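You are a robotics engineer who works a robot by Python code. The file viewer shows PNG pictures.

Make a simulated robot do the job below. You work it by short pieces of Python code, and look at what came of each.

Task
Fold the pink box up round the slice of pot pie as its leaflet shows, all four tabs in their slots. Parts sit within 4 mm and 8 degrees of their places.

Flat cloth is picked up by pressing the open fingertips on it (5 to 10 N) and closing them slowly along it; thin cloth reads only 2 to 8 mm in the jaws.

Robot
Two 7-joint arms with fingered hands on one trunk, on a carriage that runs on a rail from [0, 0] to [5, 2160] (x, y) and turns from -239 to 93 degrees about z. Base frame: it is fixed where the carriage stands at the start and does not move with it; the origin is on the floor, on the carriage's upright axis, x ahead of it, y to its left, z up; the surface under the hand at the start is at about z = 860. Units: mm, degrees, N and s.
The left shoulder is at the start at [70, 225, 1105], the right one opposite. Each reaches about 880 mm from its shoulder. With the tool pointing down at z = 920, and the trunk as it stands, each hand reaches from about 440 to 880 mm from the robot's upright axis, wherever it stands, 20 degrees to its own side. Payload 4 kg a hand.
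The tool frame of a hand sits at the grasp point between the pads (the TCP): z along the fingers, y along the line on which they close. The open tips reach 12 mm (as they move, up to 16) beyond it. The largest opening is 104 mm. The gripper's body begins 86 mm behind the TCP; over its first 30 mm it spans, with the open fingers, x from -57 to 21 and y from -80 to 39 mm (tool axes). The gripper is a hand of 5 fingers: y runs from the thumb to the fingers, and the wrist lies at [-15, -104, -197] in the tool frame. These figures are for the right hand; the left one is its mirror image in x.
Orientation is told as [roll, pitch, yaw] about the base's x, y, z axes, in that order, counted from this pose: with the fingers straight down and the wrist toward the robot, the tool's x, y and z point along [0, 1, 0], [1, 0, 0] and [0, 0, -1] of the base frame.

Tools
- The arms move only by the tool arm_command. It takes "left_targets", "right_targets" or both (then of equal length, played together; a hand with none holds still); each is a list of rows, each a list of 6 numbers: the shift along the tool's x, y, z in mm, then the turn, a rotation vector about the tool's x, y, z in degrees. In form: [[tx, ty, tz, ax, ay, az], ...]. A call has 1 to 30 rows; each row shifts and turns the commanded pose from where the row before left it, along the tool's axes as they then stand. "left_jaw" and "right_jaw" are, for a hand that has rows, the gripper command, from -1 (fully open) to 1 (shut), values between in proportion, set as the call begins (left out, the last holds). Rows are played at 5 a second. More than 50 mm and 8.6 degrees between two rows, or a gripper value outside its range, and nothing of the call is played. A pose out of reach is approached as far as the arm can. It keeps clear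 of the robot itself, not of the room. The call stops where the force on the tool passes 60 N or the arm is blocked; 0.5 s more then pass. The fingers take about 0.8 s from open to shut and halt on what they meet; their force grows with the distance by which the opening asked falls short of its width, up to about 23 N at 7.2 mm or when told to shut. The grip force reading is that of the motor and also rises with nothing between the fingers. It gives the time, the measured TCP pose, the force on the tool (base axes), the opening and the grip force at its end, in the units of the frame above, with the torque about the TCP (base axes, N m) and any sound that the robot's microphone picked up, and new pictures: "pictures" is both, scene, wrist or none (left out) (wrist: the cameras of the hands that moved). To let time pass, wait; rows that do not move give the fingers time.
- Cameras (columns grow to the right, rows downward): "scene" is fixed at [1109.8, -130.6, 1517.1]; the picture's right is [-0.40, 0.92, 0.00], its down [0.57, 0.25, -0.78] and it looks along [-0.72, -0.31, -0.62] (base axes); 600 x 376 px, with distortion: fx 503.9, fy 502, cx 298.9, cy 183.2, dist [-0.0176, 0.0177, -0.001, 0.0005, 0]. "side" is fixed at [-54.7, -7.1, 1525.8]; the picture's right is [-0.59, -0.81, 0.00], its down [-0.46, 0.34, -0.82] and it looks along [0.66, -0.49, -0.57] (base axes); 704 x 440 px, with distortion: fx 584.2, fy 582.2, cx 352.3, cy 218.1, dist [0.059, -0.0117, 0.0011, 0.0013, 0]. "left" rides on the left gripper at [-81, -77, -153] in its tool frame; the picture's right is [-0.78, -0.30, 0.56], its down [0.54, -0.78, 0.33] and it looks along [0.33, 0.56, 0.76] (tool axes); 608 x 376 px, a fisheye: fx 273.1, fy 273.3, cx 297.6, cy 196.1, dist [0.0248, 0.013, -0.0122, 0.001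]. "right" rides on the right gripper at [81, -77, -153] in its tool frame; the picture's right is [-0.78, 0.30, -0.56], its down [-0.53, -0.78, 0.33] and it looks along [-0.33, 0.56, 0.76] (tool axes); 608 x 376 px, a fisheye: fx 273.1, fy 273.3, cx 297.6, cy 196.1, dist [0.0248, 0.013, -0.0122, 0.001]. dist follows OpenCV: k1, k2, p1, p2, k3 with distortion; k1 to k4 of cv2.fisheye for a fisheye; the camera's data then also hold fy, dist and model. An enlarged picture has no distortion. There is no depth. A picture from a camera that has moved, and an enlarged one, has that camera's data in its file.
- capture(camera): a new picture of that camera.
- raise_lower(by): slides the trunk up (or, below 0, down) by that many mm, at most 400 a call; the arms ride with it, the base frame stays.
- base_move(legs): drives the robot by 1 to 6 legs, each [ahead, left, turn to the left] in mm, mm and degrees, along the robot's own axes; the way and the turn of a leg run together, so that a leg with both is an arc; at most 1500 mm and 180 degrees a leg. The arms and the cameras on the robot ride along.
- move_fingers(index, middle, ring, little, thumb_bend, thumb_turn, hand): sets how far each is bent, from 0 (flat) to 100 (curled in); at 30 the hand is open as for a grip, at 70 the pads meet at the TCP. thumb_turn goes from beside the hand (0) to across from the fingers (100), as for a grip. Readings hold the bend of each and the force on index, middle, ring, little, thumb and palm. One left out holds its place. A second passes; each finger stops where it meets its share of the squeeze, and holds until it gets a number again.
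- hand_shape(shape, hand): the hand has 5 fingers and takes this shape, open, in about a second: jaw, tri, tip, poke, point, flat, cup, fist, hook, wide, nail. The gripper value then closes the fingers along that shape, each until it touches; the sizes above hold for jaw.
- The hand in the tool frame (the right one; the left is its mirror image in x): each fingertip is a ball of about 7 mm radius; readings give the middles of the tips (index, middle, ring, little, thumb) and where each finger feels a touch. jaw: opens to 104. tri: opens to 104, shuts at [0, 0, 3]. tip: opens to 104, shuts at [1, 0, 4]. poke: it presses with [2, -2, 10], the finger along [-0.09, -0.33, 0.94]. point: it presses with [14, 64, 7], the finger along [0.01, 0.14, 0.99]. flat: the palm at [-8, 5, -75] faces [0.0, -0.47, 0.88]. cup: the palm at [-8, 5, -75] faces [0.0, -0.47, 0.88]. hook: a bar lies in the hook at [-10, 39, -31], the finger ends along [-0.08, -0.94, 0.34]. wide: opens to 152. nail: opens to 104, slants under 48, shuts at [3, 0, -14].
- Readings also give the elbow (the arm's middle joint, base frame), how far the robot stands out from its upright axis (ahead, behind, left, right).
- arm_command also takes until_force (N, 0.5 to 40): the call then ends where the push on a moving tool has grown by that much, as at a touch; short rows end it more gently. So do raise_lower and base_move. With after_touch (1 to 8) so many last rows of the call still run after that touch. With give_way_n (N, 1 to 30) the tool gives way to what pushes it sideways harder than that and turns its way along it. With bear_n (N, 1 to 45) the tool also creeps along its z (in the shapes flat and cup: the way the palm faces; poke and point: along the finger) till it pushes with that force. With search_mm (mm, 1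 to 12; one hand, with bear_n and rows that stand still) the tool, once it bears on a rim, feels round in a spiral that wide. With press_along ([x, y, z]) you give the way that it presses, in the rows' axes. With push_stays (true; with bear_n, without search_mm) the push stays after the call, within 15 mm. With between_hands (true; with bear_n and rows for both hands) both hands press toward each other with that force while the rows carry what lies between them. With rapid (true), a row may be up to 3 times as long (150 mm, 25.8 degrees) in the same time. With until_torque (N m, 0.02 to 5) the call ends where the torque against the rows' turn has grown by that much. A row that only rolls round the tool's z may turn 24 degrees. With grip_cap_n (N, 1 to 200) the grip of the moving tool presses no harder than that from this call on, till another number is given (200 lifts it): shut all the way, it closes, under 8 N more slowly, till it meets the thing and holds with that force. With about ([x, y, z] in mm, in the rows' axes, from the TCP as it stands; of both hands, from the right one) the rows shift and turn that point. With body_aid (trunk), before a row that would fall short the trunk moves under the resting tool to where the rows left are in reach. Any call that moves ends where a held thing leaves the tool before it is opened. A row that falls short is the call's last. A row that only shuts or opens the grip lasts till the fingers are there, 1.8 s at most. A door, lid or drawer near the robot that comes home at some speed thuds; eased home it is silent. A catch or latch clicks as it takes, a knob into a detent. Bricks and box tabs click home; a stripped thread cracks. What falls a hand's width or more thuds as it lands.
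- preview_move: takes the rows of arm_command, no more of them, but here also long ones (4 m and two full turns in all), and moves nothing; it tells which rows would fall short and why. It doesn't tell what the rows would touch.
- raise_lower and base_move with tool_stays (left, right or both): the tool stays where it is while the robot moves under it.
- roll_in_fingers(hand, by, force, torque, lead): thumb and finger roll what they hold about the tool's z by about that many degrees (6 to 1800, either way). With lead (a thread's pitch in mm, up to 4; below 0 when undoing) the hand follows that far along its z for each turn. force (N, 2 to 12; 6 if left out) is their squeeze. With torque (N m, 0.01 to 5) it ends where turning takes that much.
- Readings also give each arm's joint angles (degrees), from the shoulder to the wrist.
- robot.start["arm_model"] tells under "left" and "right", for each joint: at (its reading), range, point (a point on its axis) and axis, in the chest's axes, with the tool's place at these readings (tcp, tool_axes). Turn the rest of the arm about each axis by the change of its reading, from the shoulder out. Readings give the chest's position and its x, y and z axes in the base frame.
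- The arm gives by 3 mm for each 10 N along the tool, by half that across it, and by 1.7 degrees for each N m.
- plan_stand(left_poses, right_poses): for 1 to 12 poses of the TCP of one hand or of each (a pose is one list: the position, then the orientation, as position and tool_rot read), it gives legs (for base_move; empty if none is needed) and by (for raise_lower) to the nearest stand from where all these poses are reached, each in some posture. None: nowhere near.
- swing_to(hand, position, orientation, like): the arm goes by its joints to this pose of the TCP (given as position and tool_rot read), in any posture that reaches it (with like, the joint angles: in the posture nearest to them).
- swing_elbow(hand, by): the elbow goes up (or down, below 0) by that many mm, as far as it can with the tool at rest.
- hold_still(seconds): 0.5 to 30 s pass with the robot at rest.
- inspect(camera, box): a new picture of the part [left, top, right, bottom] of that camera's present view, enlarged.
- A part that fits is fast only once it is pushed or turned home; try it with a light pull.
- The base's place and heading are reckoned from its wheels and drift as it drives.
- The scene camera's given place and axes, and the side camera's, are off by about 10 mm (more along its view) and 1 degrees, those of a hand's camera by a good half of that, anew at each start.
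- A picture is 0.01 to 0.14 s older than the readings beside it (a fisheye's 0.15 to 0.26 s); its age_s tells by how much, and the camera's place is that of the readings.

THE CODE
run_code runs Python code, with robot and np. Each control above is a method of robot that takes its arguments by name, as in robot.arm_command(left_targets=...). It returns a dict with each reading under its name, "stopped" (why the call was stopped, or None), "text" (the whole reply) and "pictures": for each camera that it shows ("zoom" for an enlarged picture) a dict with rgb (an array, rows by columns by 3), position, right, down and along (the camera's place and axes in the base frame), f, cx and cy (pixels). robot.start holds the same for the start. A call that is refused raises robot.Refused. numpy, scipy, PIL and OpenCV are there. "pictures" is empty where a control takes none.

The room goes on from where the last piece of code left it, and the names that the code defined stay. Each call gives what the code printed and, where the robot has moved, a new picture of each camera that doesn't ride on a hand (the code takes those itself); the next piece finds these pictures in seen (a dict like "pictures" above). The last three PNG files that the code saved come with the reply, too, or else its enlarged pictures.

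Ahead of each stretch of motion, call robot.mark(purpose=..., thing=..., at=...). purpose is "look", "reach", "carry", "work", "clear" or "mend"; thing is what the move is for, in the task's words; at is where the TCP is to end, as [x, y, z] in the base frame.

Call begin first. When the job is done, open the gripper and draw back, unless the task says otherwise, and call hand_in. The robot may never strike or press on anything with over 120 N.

Request:
begin()

```text
The code runs in /workdir/runs/start0.
time_s: 0.0
left_position: [625.3, -18.0, 1182.9]
left_tool_rot: [0.0, -0.1, 0.2]
left_contact_force: [-0.6, -0.2, -0.2]
left_ft_torque: [0.03, -0.01, 0.0]
left_grip_width: 104.0
left_grip_force: 0.0
left_shape: jaw
left_bend: [30.0, 30.0, 30.0, 30.0, 30.0, 97.0]
left_finger forces: [0.1, 0.0, 0.0, 0.0, 0.0, 0.0]
left_fingertips: [[-5.7, 58.6, 3.3], [10.8, 59.0, 4.5], [27.7, 59.9, 0.2], [42.5, 56.7, -19.7], [-0.2, -58.8, 2.4]]
left_joint angles: [95.3, -3.8, -40.3, 66.1, 34.9, -113.7, 42.3]
left_elbow: [406.0, 187.9, 1151.6]
right_position: [392.9, -486.2, 1133.4]
right_tool_rot: [0.0, 0.0, 0.0]
right_contact_force: [-0.1, -0.5, 0.7]
right_ft_torque: [0.04, 0.02, 0.01]
right_grip_width: 103.6
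right_grip_force: 0.0
right_shape: jaw
right_bend: [30.0, 30.0, 30.0, 30.0, 30.0, 97.0]
right_finger forces: [0.0, 0.0, 0.0, 0.1, 0.0, 0.1]
right_fingertips: [[6.0, 58.4, 3.6], [-10.8, 59.6, 3.9], [-27.7, 58.2, 0.6], [-42.8, 56.9, -18.8], [0.0, -59.3, 2.9]]
right_joint angles: [15.4, 83.7, 34.9, 108.6, 88.5, -104.3, 15.4]
right_elbow: [92.2, -564.5, 1085.6]
trunk travel left (down, up): [-600.0, 340.0]
robot x, y, heading: [1.7, 0.8, -0.1]
stands out: [701.0, 228.0, 2381.0, 627.0]
chest position: [-0.1, -0.3, 1103.7]
chest axes: [[1.0, 0.0, 0.0], [0.0, 1.0, 0.0], [0.0, 0.0, 1.0]]
at 0 s; pictures: scene, side
```

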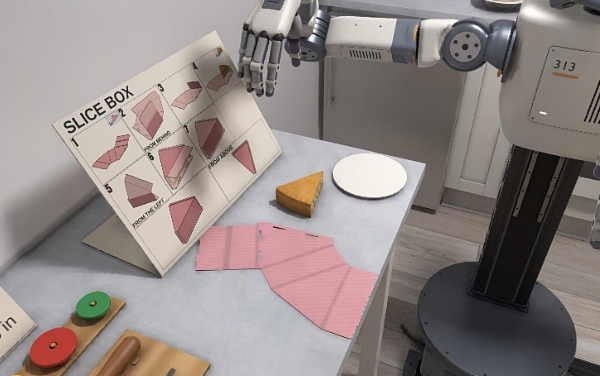

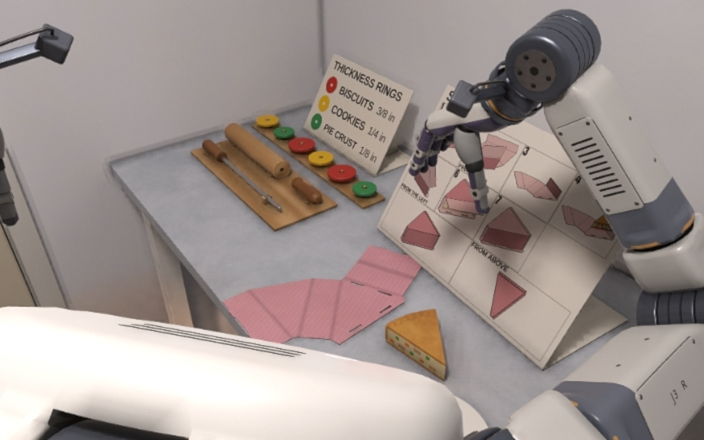

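```python
from PIL import Image
print(robot.start.keys())
print(robot.start['arm_model'])
def save(p,name,scale=1):
    im=Image.fromarray(p['rgb'].astype(np.uint8))
    if scale!=1: im=im.resize((int(im.width*scale),int(im.height*scale)),Image.LANCZOS)
    im.save(name); return im
r=robot.inspect(camera='scene',box=[50,25,290,280]); print(r.keys(), r['text']); z=r['pictures']['zoom']; print({k:(v if k!='rgb' else v.shape) for k,v in z.items()})
save(z,'a.png')
r=robot.inspect(camera='scene',box=[185,160,395,345]); save(r['pictures']['zoom'],'b.png')
r=robot.inspect(camera='side',box=[210,230,460,390]); save(r['pictures']['zoom'],'c.png')
```

```text
dict_keys(['stopped', 'text', 'time_s', 'left_position', 'left_tool_rot', 'left_contact_force', 'left_ft_torque', 'left_grip_width', 'left_grip_force', 'left_shape', 'left_bend', 'left_finger forces', 'left_fingertips', 'left_joint angles', 'left_elbow', 'right_position', 'right_tool_rot', 'right_contact_force', 'right_ft_torque', 'right_grip_width', 'right_grip_force', 'right_shape', 'right_bend', 'right_finger forces', 'right_fingertips', 'right_joint angles', 'right_elbow', 'trunk travel left (down, up)', 'robot x, y, heading', 'stands out', 'chest position', 'chest axes', 'pictures', 'arm_model'])
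{'left': {'at': [95.31, -3.77, -40.27, 66.1, 34.86, -113.73, 42.34], 'range': [[-66.0, 170.0], [-23.0, 147.0], [-147.0, 147.0], [2.0, 144.0], [-164.0, 164.0], [-115.0, 115.0], [-172.0, 172.0]], 'point': [[70.0, 155.0, 0.0], [70.0, 225.0, 0.0], [171.3, 218.3, 9.4], [405.5, 189.7, 46.5], [455.2, 130.6, 116.7], [520.3, -3.5, 275.2], [553.4, -3.4, 231.3]], 'axis': [[0.0, -1.0, 0.0], [-0.0926, 0.0, 0.9957], [-0.9935, 0.0657, -0.0924], [0.0099, -0.7613, -0.6483], [-0.2992, 0.6164, -0.7284], [-0.5373, -0.7397, -0.4052], [-0.6015, -0.0007, 0.7988]], 'slides': [False, False, False, False, False, False, False], 'tcp': [624.7, -18.3, 77.9], 'tool_axes': [[-0.0011, 1.0, 0.0001], [1.0, 0.0011, -0.0004], [-0.0004, 0.0001, -1.0]]}, 'right': {'at': [15.43, 83.67, 34.87, 108.6, 88.54, -104.35, 15.4], 'range': [[-66.0, 170.0], [-23.0, 147.0], [-147.0, 147.0], [2.0, 144.0], [-164.0, 164.0], [-115.0, 115.0], [-172.0, 172.0]], 'point': [[70.0, -155.0, 0.0], [70.0, -225.0, 0.0], [73.0, -326.4, -10.8], [92.7, -564.2, -20.8], [158.5, -557.1, 59.9], [288.4, -501.1, 225.3], [321.5, -501.1, 181.3]], 'axis': [[0.0, -1.0, 0.0], [-0.9639, 0.0, -0.2661], [0.0293, -0.9939, -0.1062], [-0.7681, -0.0904, 0.6339], [0.5968, 0.2573, 0.76], [0.2122, -0.9641, 0.1598], [0.6018, 0.0001, -0.7987]], 'slides': [False, False, False, False, False, False, False], 'tcp': [392.8, -486.1, 28.0], 'tool_axes': [[0.0, 1.0, 0.0001], [1.0, 0.0, 0.0], [0.0, 0.0001, -1.0]]}}
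dict_keys(['stopped', 'text', '1.47 times; it has an f, cx and cy of its own', 'pictures']) 1.47 times; it has an f, cx and cy of its own
{'position': array([1109.8, -130.6, 1517.1]), 'right': array([-0.3964,  0.9181,  0.    ]), 'down': array([ 0.5709,  0.2464, -0.7832]), 'along': array([-0.719 , -0.3104, -0.6218]), 'f': 738.5, 'cx': 458.1, 'cy': 233.3, 'age_s': 0.051, 'rgb': (377, 600, 3)}
at 2 s; pictures: a.png, b.png, c.png
```

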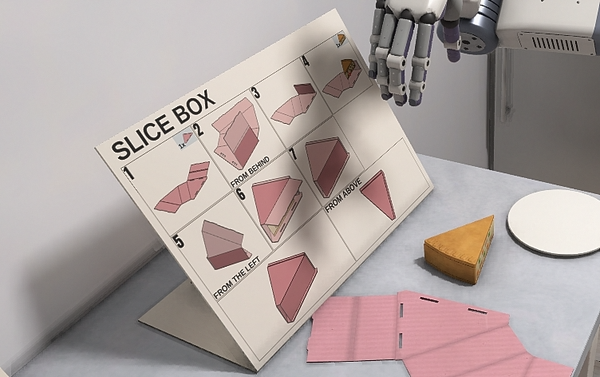

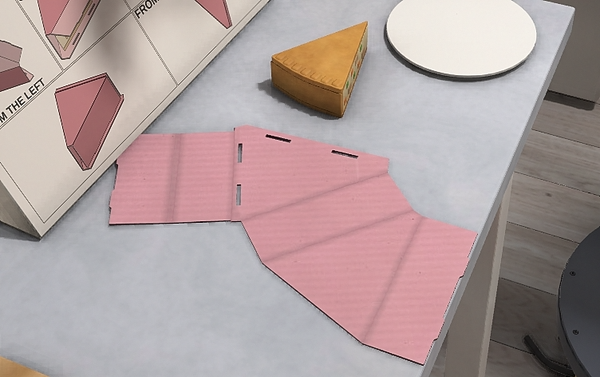

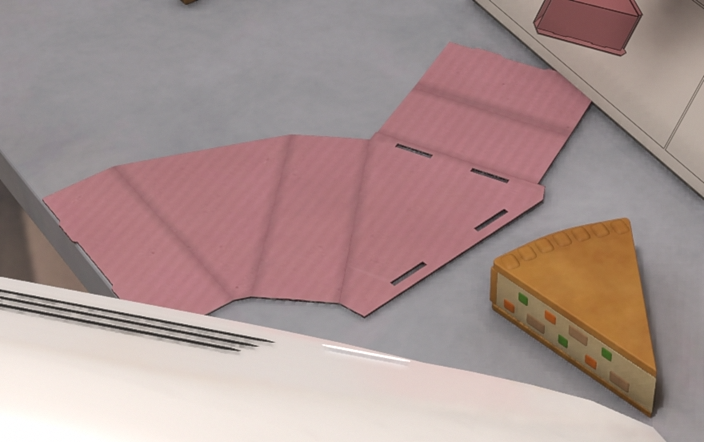

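```python
Z={}
def zoom(cam,box,name=None,scale=1):
    r=robot.inspect(camera=cam,box=box); p=r['pictures']['zoom']
    if name: save(p,name,scale); Z[name]=p
    return p
zoom('scene',[75,110,175,172],'a.png',2)
zoom('scene',[115,85,215,147],'b.png',2)
zoom('scene',[160,45,260,107],'c.png',2)
```

```text
at 5 s; pictures: a.png, b.png, c.png
```

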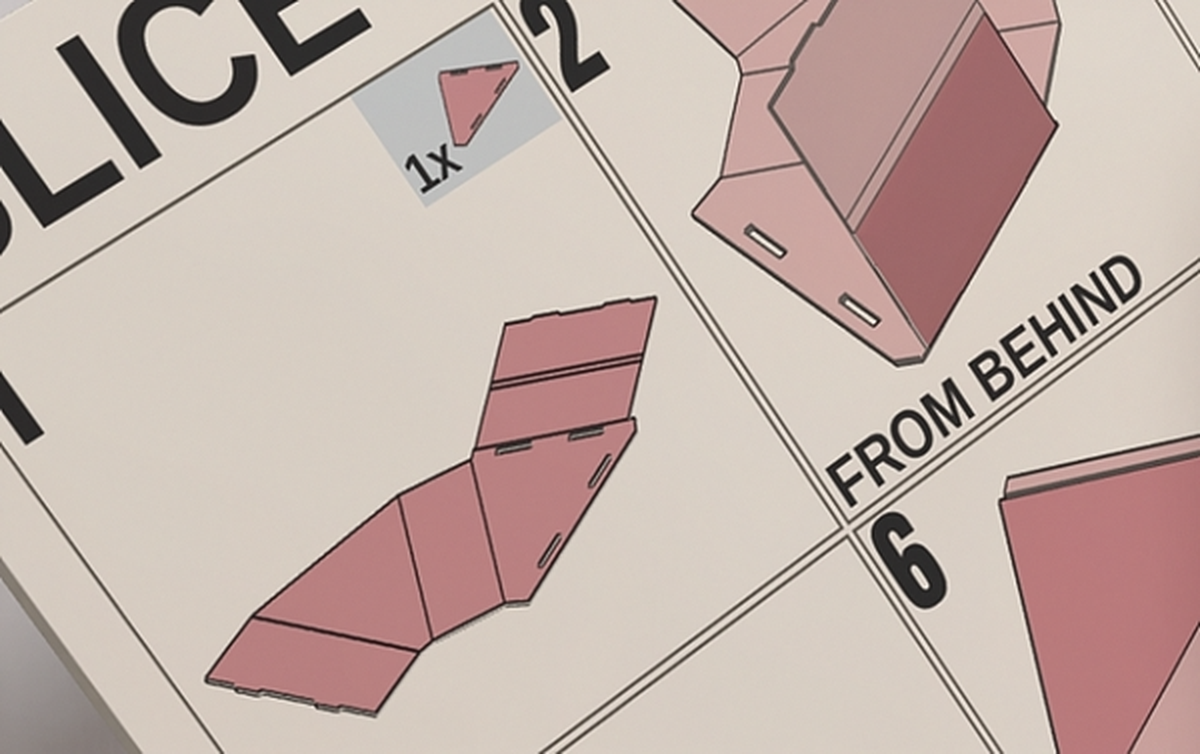

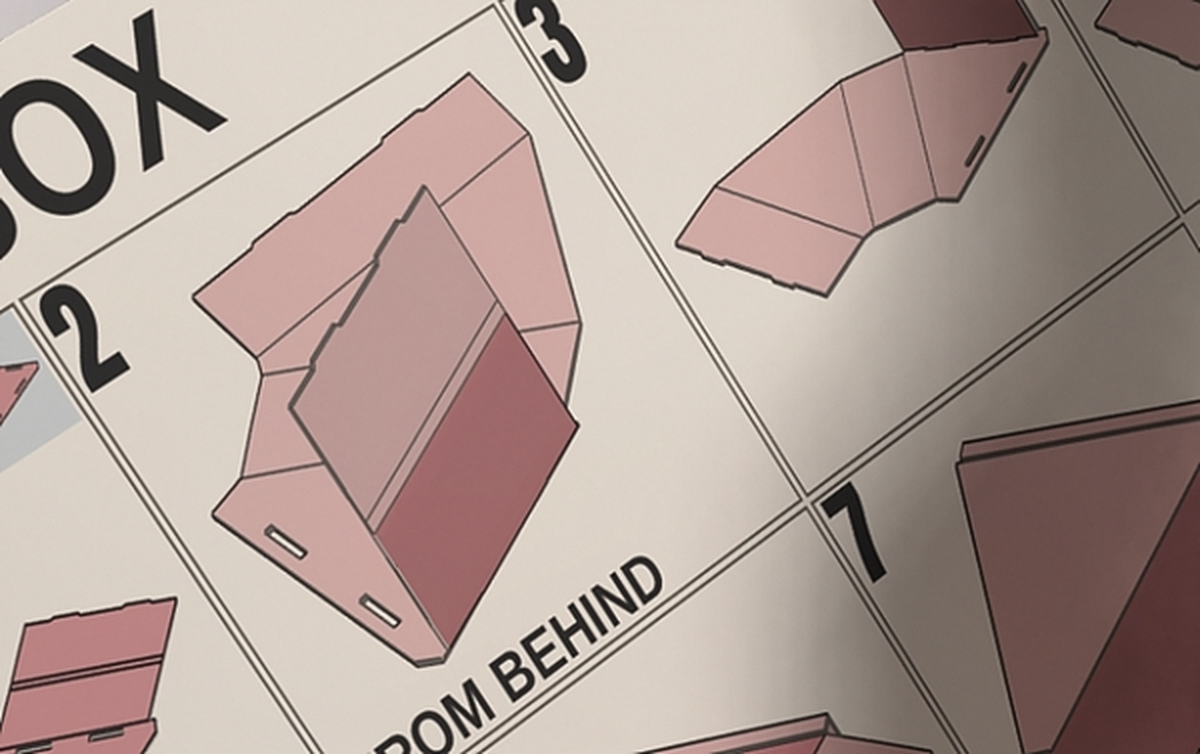

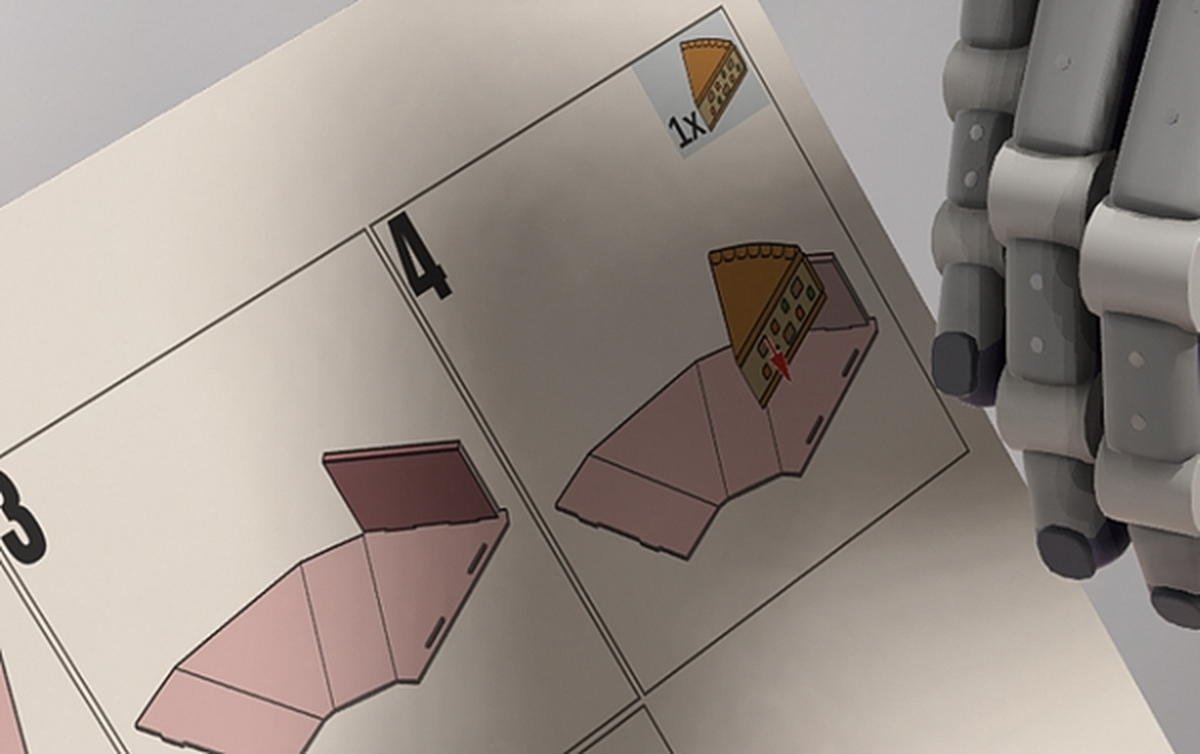

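```python
zoom('scene',[100,155,200,217],'a.png',2)
zoom('scene',[140,135,240,197],'b.png',2)
zoom('scene',[175,110,275,172],'c.png',2)
```

```text
at 8 s; pictures: a.png, b.png, c.png
```

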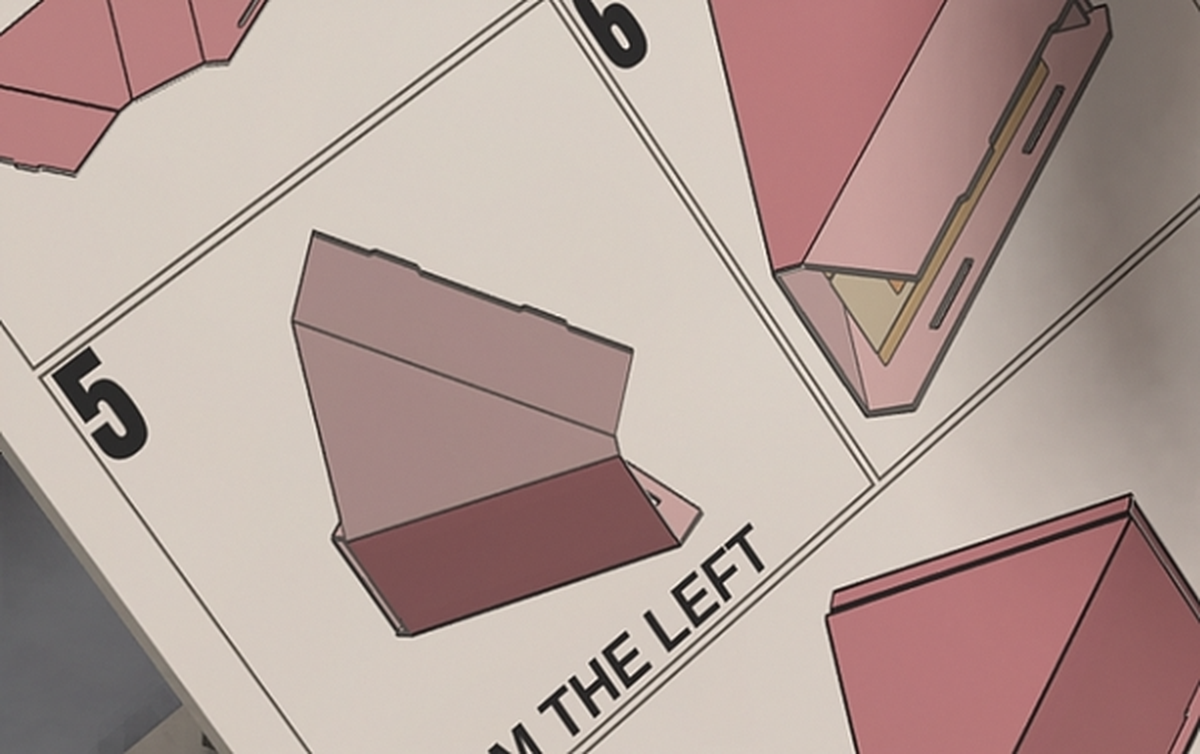

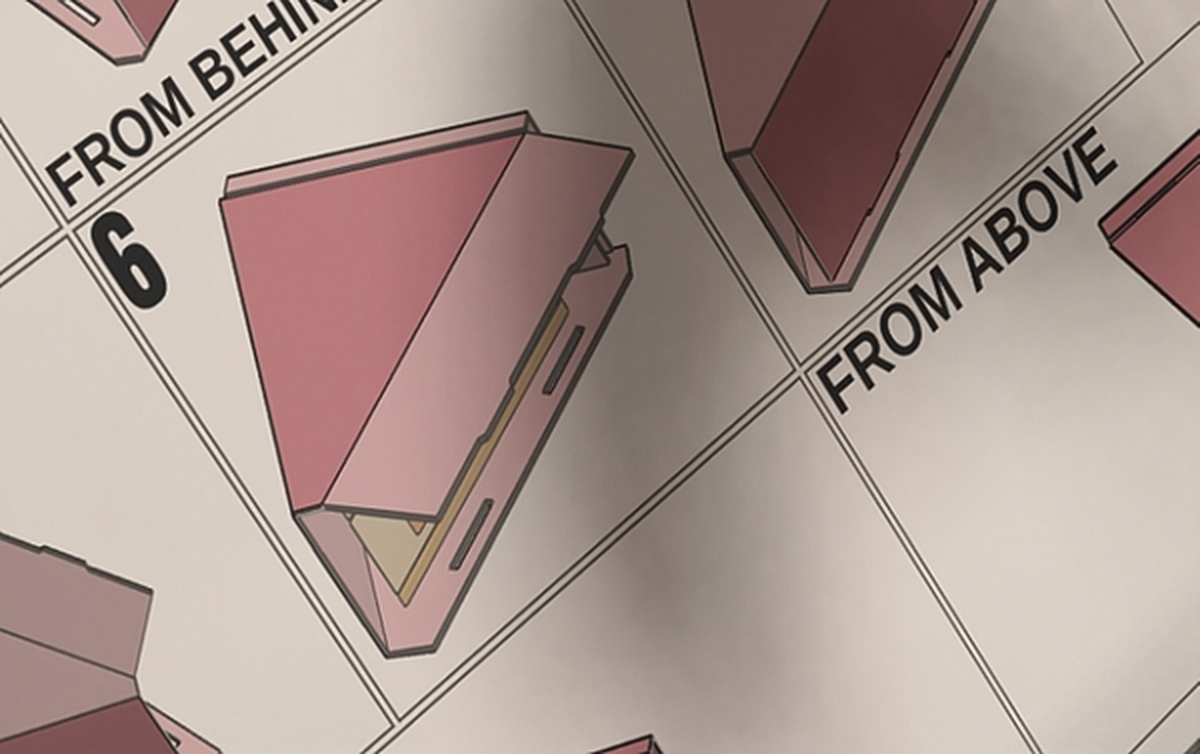

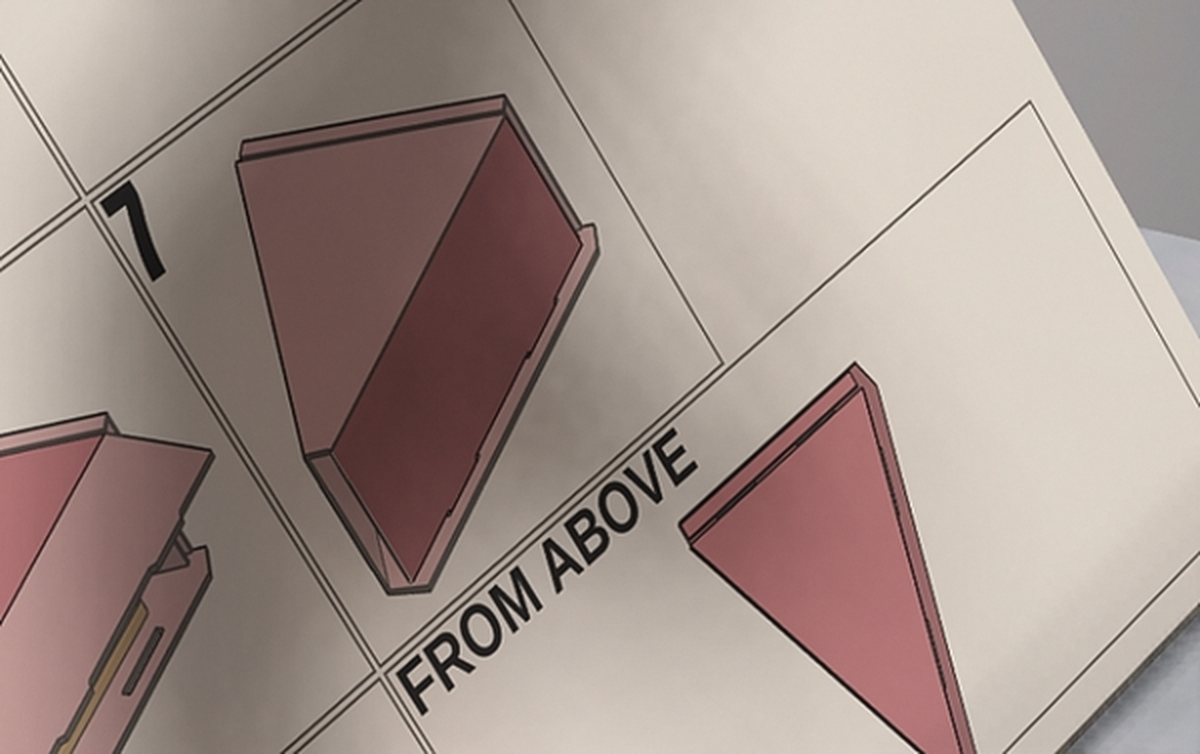

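```python
zoom('scene',[140,188,240,250],'a.png',2)
zoom('scene',[190,213,290,275],'b.png',2)
zoom('scene',[250,213,350,275],'c.png',2)
```

```text
at 11 s; pictures: a.png, b.png, c.png
```

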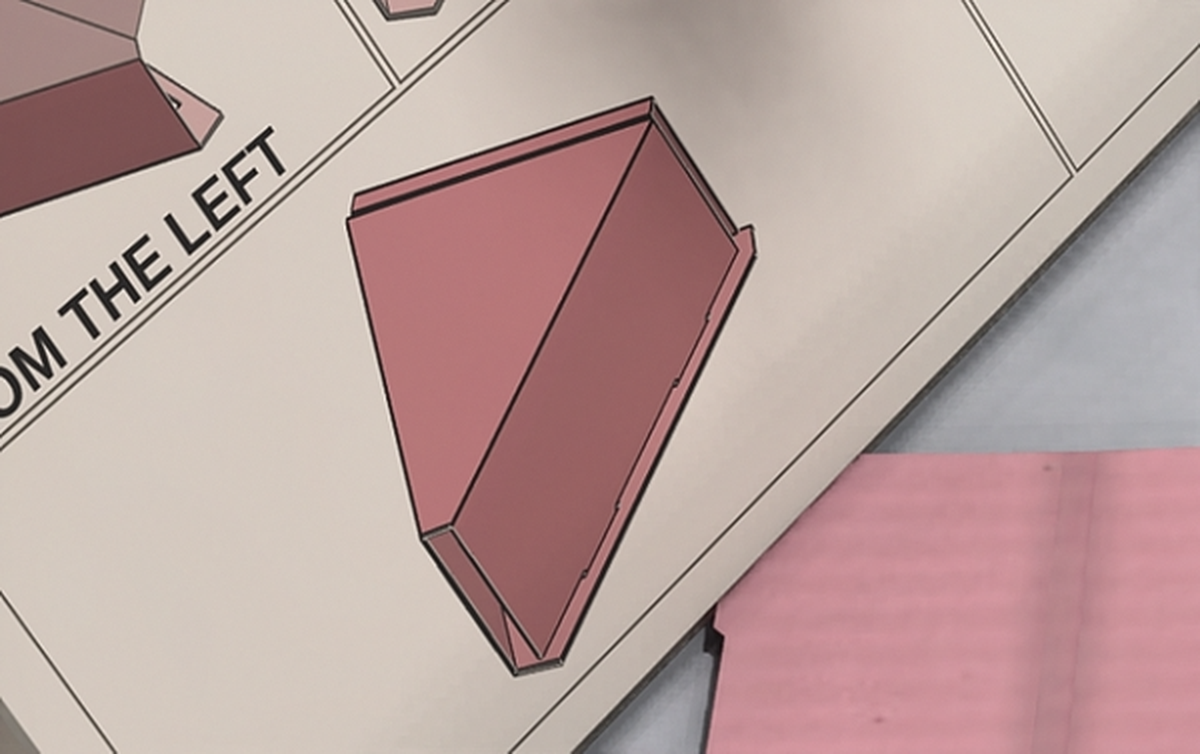

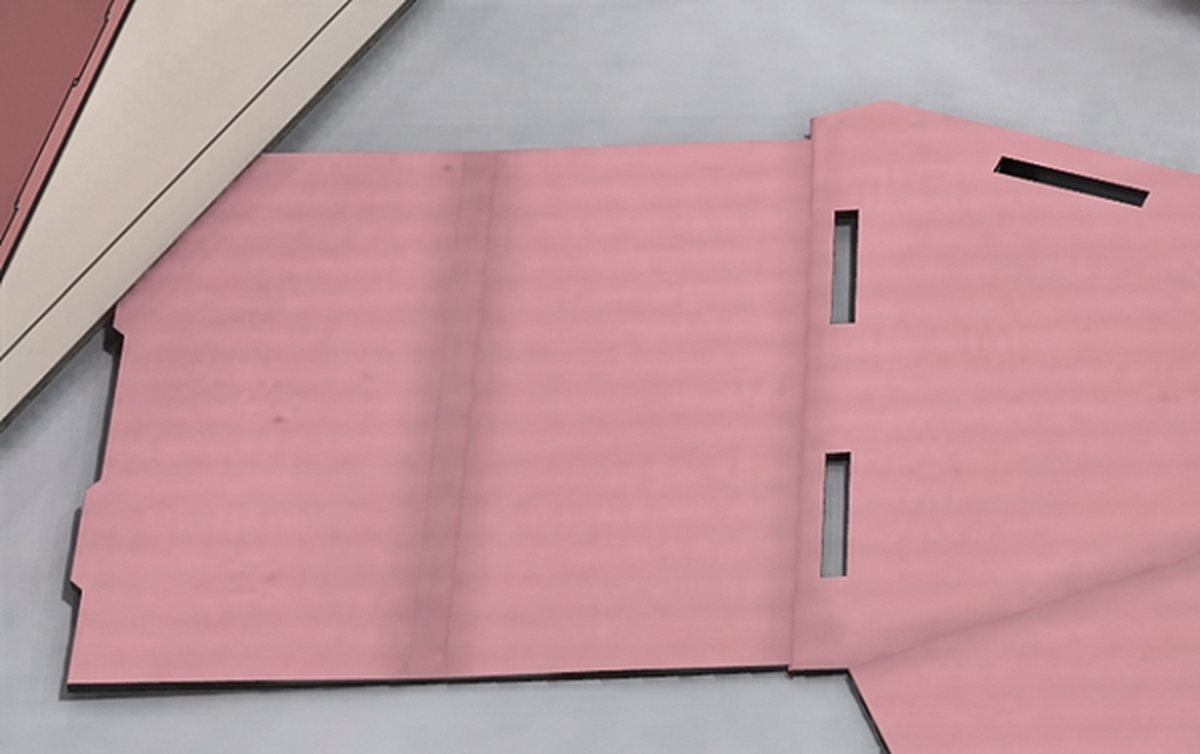

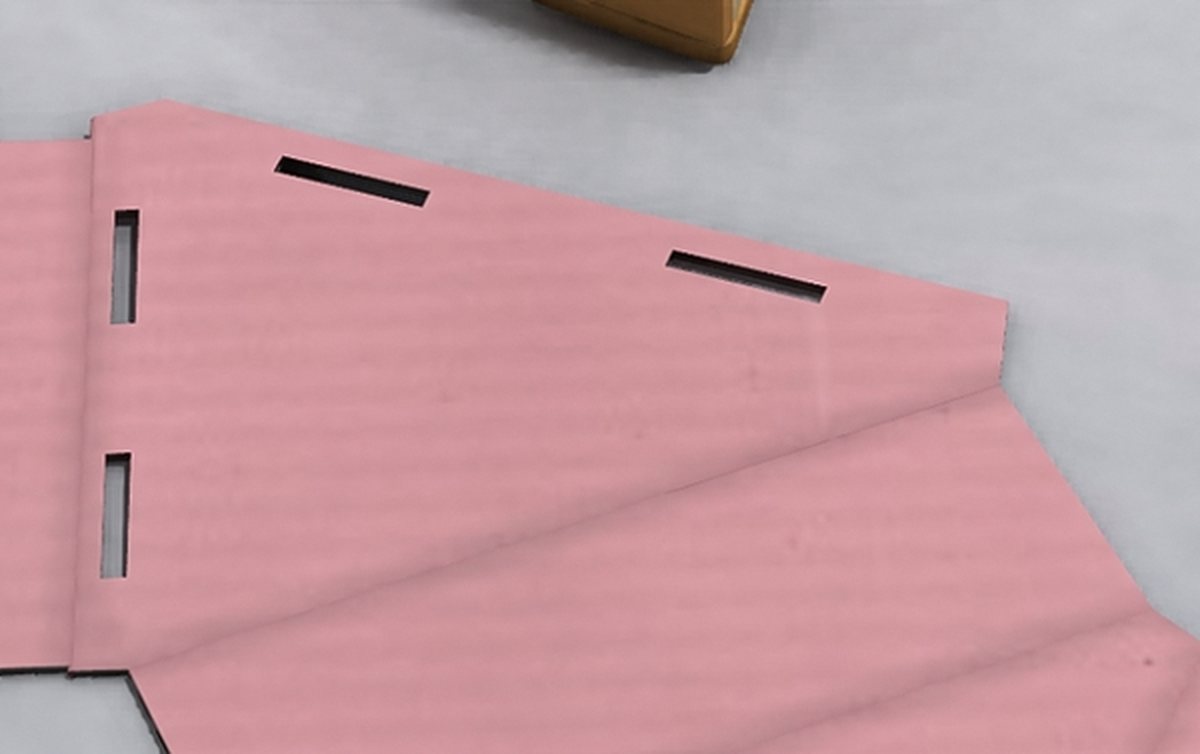

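```python
zoom('scene',[255,255,385,340],'d.png',2)
zoom('scene',[255,160,355,222],'e.png',2)
zoom('side',[320,238,437,311],'f.png',2)
```

```text
at 14 s; pictures: d.png, e.png, f.png
```

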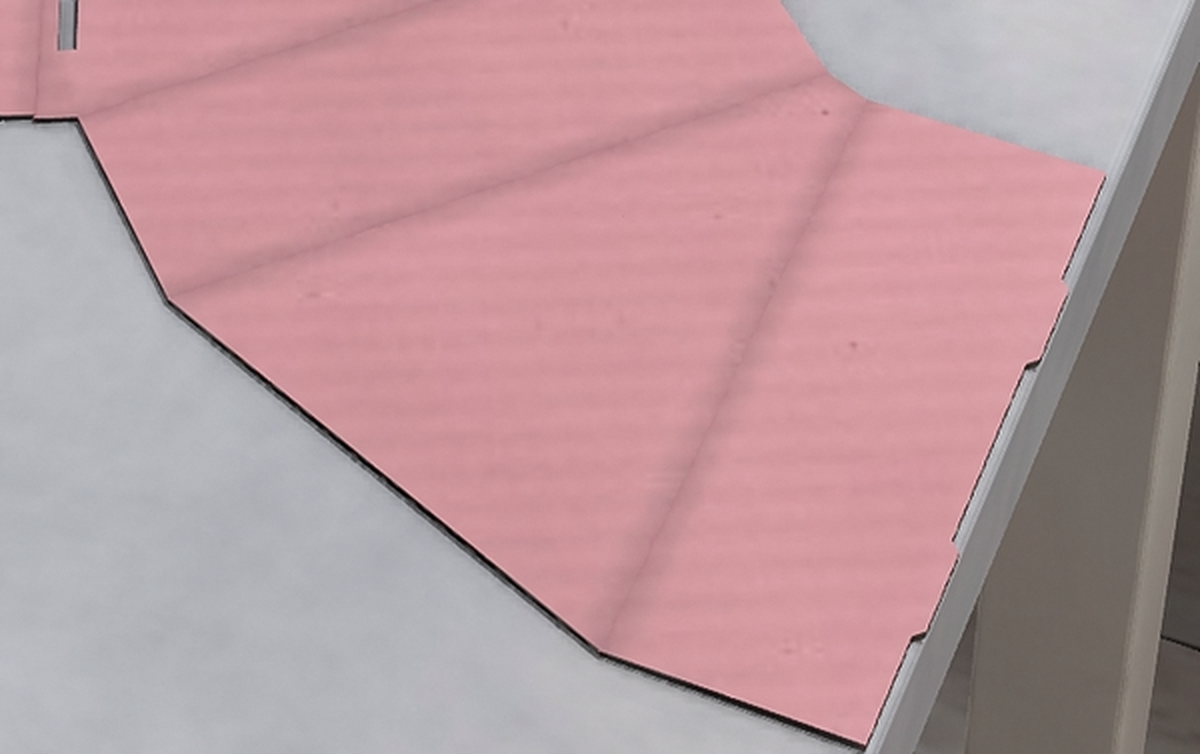

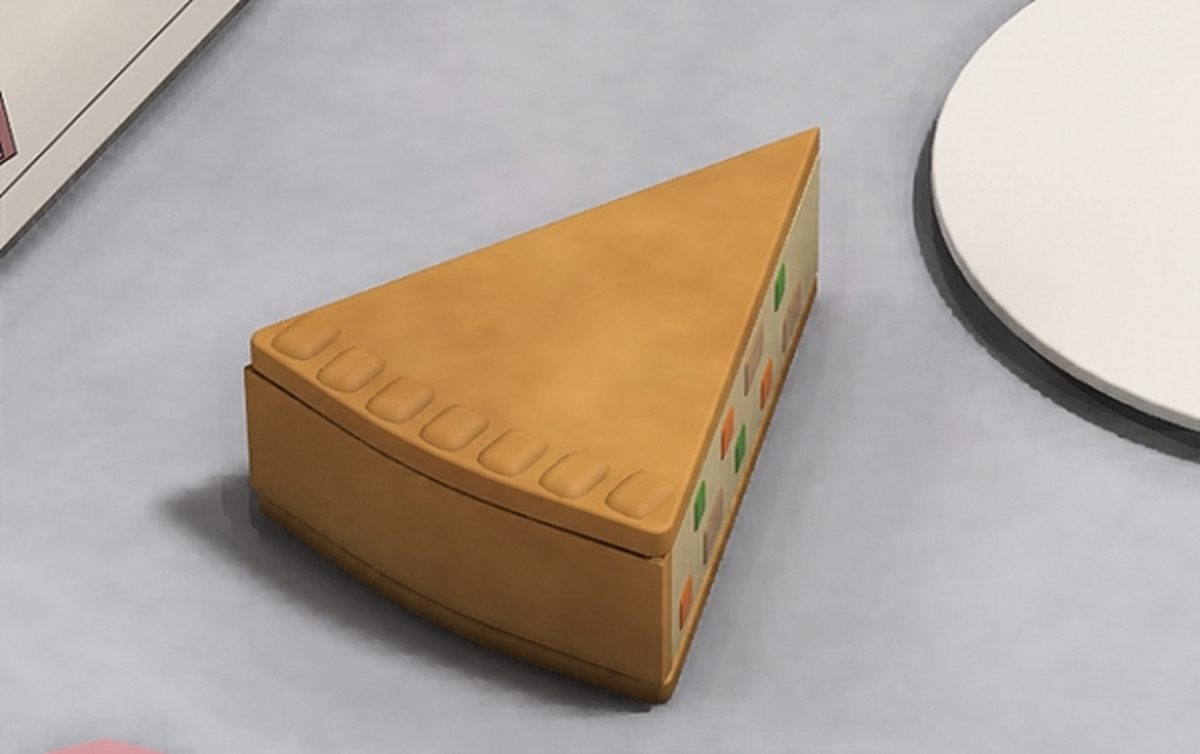

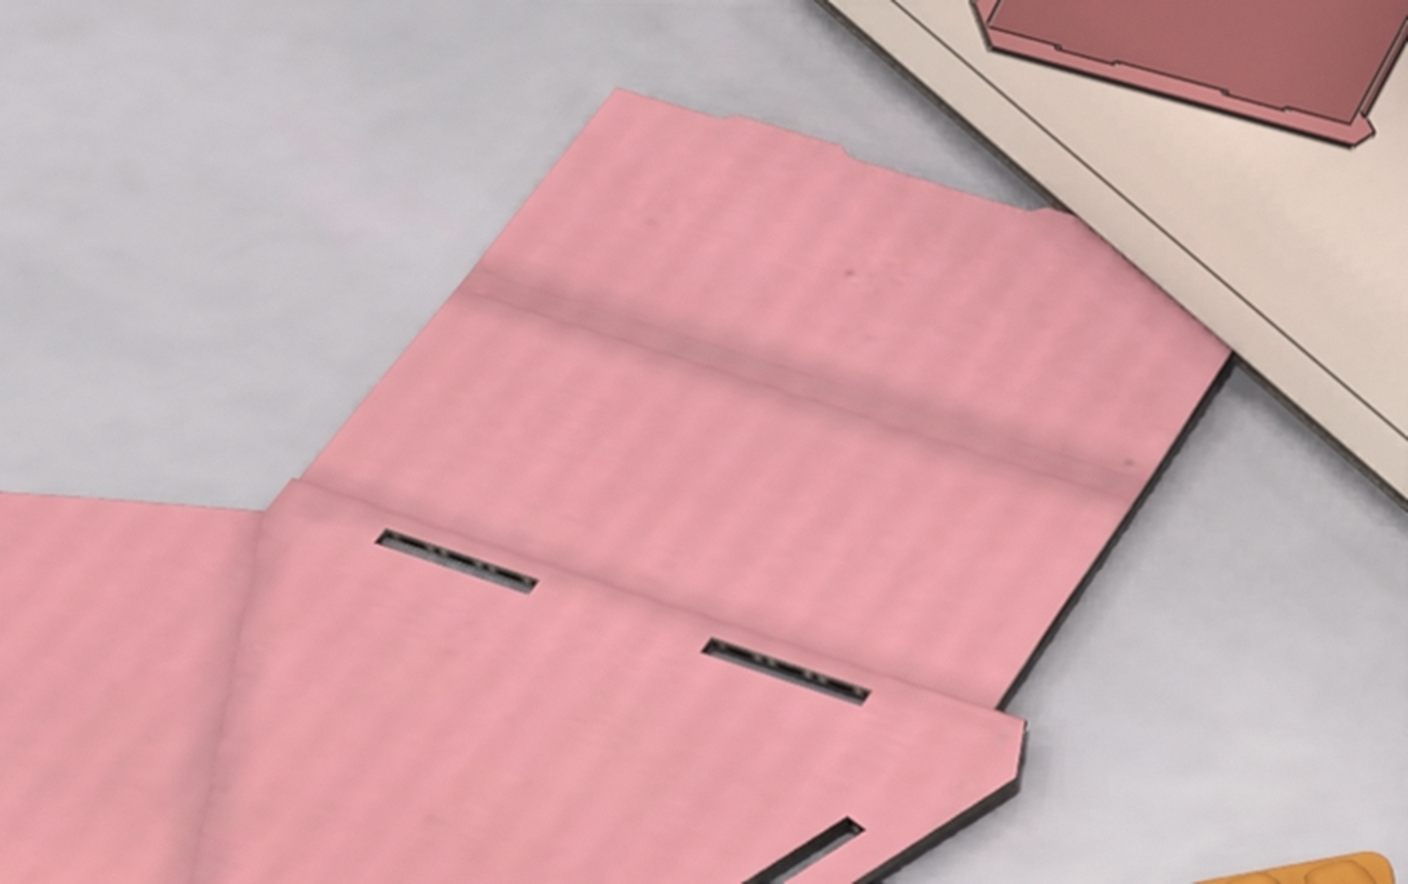

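```python
import cv2
def proj(p,P):
    P=np.atleast_2d(np.array(P,float)); d=P-p['position']
    X=d@p['right'];Y=d@p['down'];Zc=d@p['along']
    x=X/Zc;y=Y/Zc
    fx=p['f']; fy=p.get('fy',fx)
    if 'dist' in p and p.get('model','')=='fisheye':
        k=p['dist']; r=np.hypot(X,Y); th=np.arctan2(r,Zc); td=th*(1+k[0]*th**2+k[1]*th**4+k[2]*th**6+k[3]*th**8)
        x=td*X/np.maximum(r,1e-9); y=td*Y/np.maximum(r,1e-9)
    elif 'dist' in p:
        k1,k2,p1,p2,k3=p['dist']; r2=x*x+y*y; s=1+k1*r2+k2*r2**2+k3*r2**3
        x,y=x*s+2*p1*x*y+p2*(r2+2*x*x), y*s+p1*(r2+2*y*y)+2*p2*x*y
    return np.stack([fx*x+p['cx'],fy*y+p['cy']],-1)
def ray(p,uv):
    uv=np.array(uv,float); fx=p['f']; fy=p.get('fy',fx)
    K=np.array([[fx,0,p['cx']],[0,fy,p['cy']],[0,0,1]])
    if 'dist' in p and p.get('model','')=='fisheye':
        xy=cv2.fisheye.undistortPoints(uv.reshape(1,1,2),K,np.array(p['dist'],float)).ravel()
    elif 'dist' in p:
        xy=cv2.undistortPoints(uv.reshape(1,1,2),K,np.array(p['dist'],float)).ravel()
    else: xy=np.array([(uv[0]-p['cx'])/fx,(uv[1]-p['cy'])/fy])
    d=xy[0]*np.array(p['right'])+xy[1]*np.array(p['down'])+np.array(p['along'])
    return np.array(p['position'],float),d/np.linalg.norm(d)
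def onz(p,uv,z):
    o,d=ray(p,uv); return o+d*(z-o[2])/d[2]
def tri(*pairs):
    A=np.zeros((3,3));b=np.zeros(3);rs=[]
    for p,uv in pairs:
        o,d=ray(p,uv);M=np.eye(3)-np.outer(d,d);A+=M;b+=M@o;rs.append((o,M))
    X=np.linalg.solve(A,b); return X,[round(float(np.linalg.norm(M@(X-o))),1) for o,M in rs]
def topdown(p,x0,x1,y0,y1,z,s=2,grid=50):
    # image: up = +x, left = +y
    xs=np.arange(x1,x0,-1/s); ys=np.arange(y1,y0,-1/s)
    XX,YY=np.meshgrid(xs,ys,indexing='ij')
    uv=proj(p,np.stack([XX.ravel(),YY.ravel(),np.full(XX.size,z)],-1)).reshape(XX.shape+(2,)).astype(np.float32)
    im=cv2.remap(np.ascontiguousarray(p['rgb']).astype(np.uint8),uv[...,0],uv[...,1],cv2.INTER_CUBIC)
    if grid:
        for x in range(int(np.ceil(x0/grid)*grid),int(x1),grid):
            r=int((x1-x)*s); cv2.line(im,(0,r),(im.shape[1],r),(0,120,255),1); cv2.putText(im,str(x),(2,r-2),0,0.45,(0,0,255),1)
        for y in range(int(np.ceil(y0/grid)*grid),int(y1),grid):
            c=int((y1-y)*s); cv2.line(im,(c,0),(c,im.shape[0]),(0,120,255),1); cv2.putText(im,str(y),(c+2,12),0,0.45,(0,0,255),1)
    return im
for k,v in robot.start['pictures'].items(): print(k,{a:(b if a!='rgb' else b.shape) for a,b in v.items()})
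S0=zoom('scene',[60,120,440,358]); D0=zoom('side',[200,170,640,440])
Image.fromarray(topdown(S0,100,800,-800,-100,862,1.5)).save('a.png')
Image.fromarray(topdown(D0,100,800,-800,-100,862,1.5)).save('b.png')
```

```text
scene {'position': array([1109.8, -130.6, 1517.1]), 'right': array([-0.3964,  0.9181,  0.    ]), 'down': array([ 0.5709,  0.2464, -0.7832]), 'along': array([-0.719 , -0.3104, -0.6218]), 'f': 503.9, 'cx': 298.9, 'cy': 183.2, 'fy': 502.0, 'dist': array([-0.0176,  0.0177, -0.001 ,  0.0005,  0.    ]), 'model': 'radial', 'age_s': 0.056, 'rgb': (376, 600, 3)}
right {'position': array([ 315.6, -404.4, 1286.8]), 'right': array([ 0.296 , -0.7761,  0.5568]), 'down': array([-0.7762, -0.5351, -0.3332]), 'along': array([ 0.5566, -0.3335, -0.7609]), 'f': 273.1, 'cx': 297.6, 'cy': 196.1, 'fy': 273.3, 'dist': array([ 0.0248,  0.013 , -0.0122,  0.001 ]), 'model': 'fisheye', 'age_s': 0.236, 'rgb': (376, 608, 3)}
left {'position': array([ 548.6, -100.4, 1334.9]), 'right': array([-0.2954, -0.7767, -0.5564]), 'down': array([-0.7781,  0.5335, -0.3316]), 'along': array([ 0.5543,  0.3349, -0.7618]), 'f': 273.1, 'cx': 297.6, 'cy': 196.1, 'fy': 273.3, 'dist': array([ 0.0248,  0.013 , -0.0122,  0.001 ]), 'model': 'fisheye', 'age_s': 0.207, 'rgb': (376, 608, 3)}
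side {'position': array([ -54.7,   -7.1, 1525.8]), 'right': array([-0.5932, -0.805 ,  0.    ]), 'down': array([-0.4607,  0.3395, -0.8201]), 'along': array([ 0.6602, -0.4865, -0.5722]), 'f': 584.2, 'cx': 352.3, 'cy': 218.1, 'fy': 582.2, 'dist': array([ 0.059 , -0.0117,  0.0011,  0.0013,  0.    ]), 'model': 'radial', 'age_s': 0.077, 'rgb': (440, 704, 3)}
at 16 s; pictures: a.png, b.png
```

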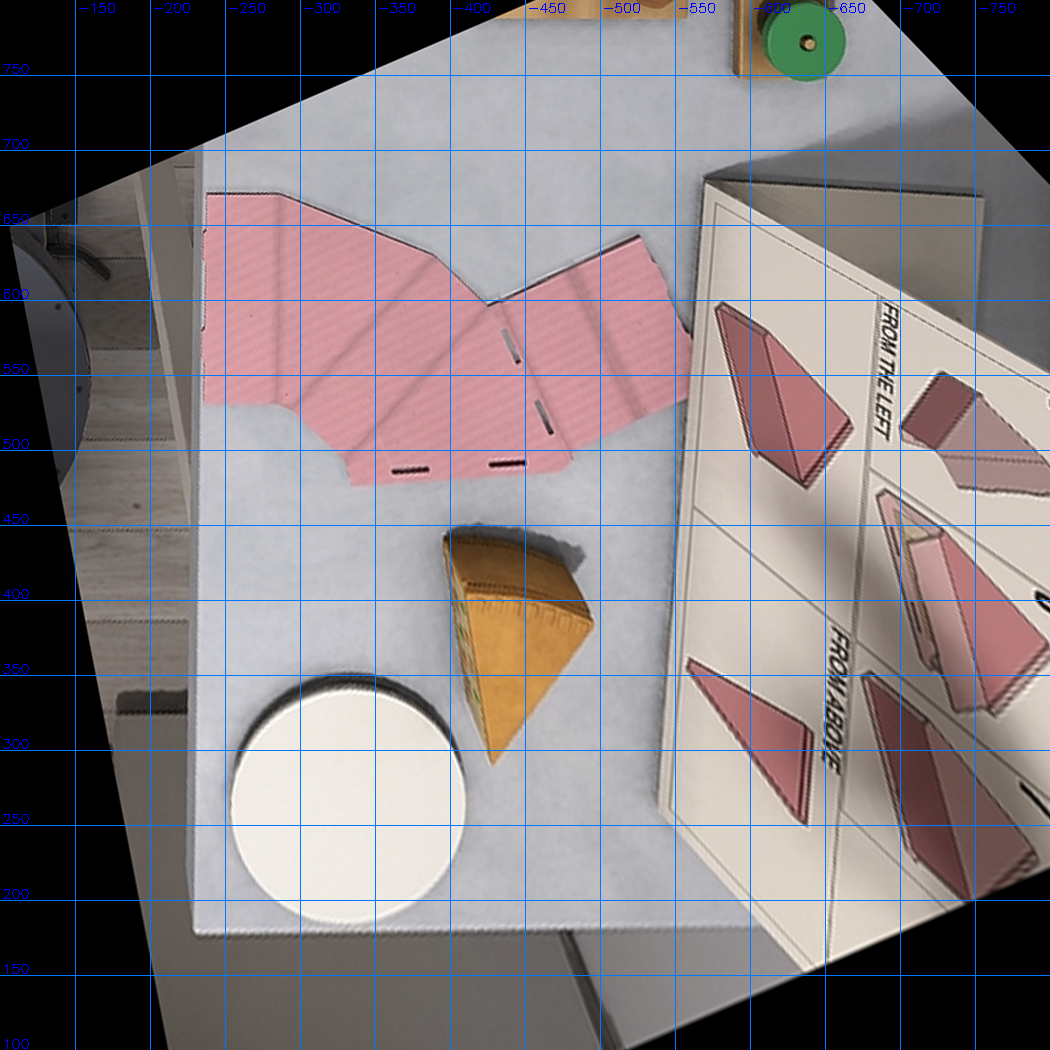

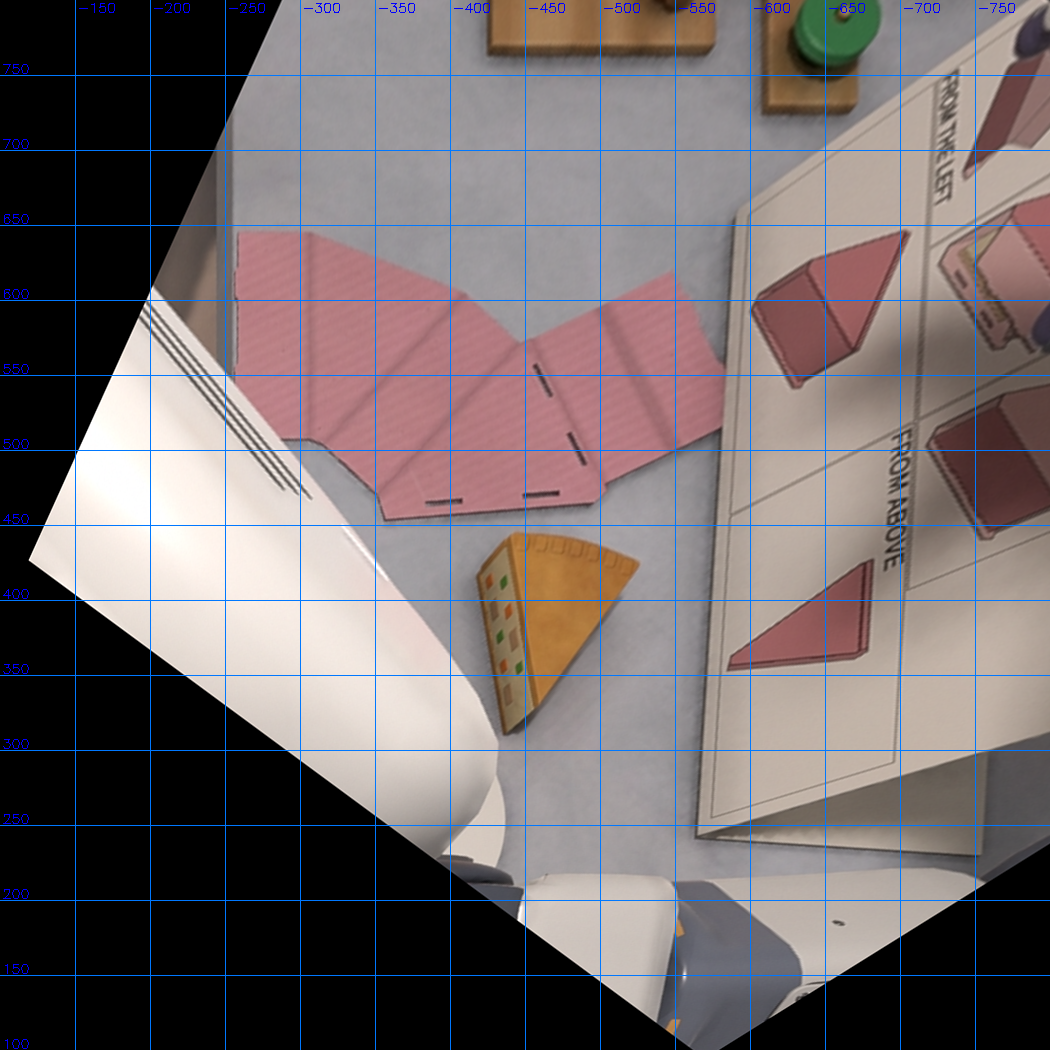

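```python
R0=robot.capture(camera='right')['pictures']['right']; L0=robot.capture(camera='left')['pictures']['left']
save(R0,'a.png',2); save(L0,'b.png',2)
```

```text
at 18 s; pictures: a.png, b.png
```

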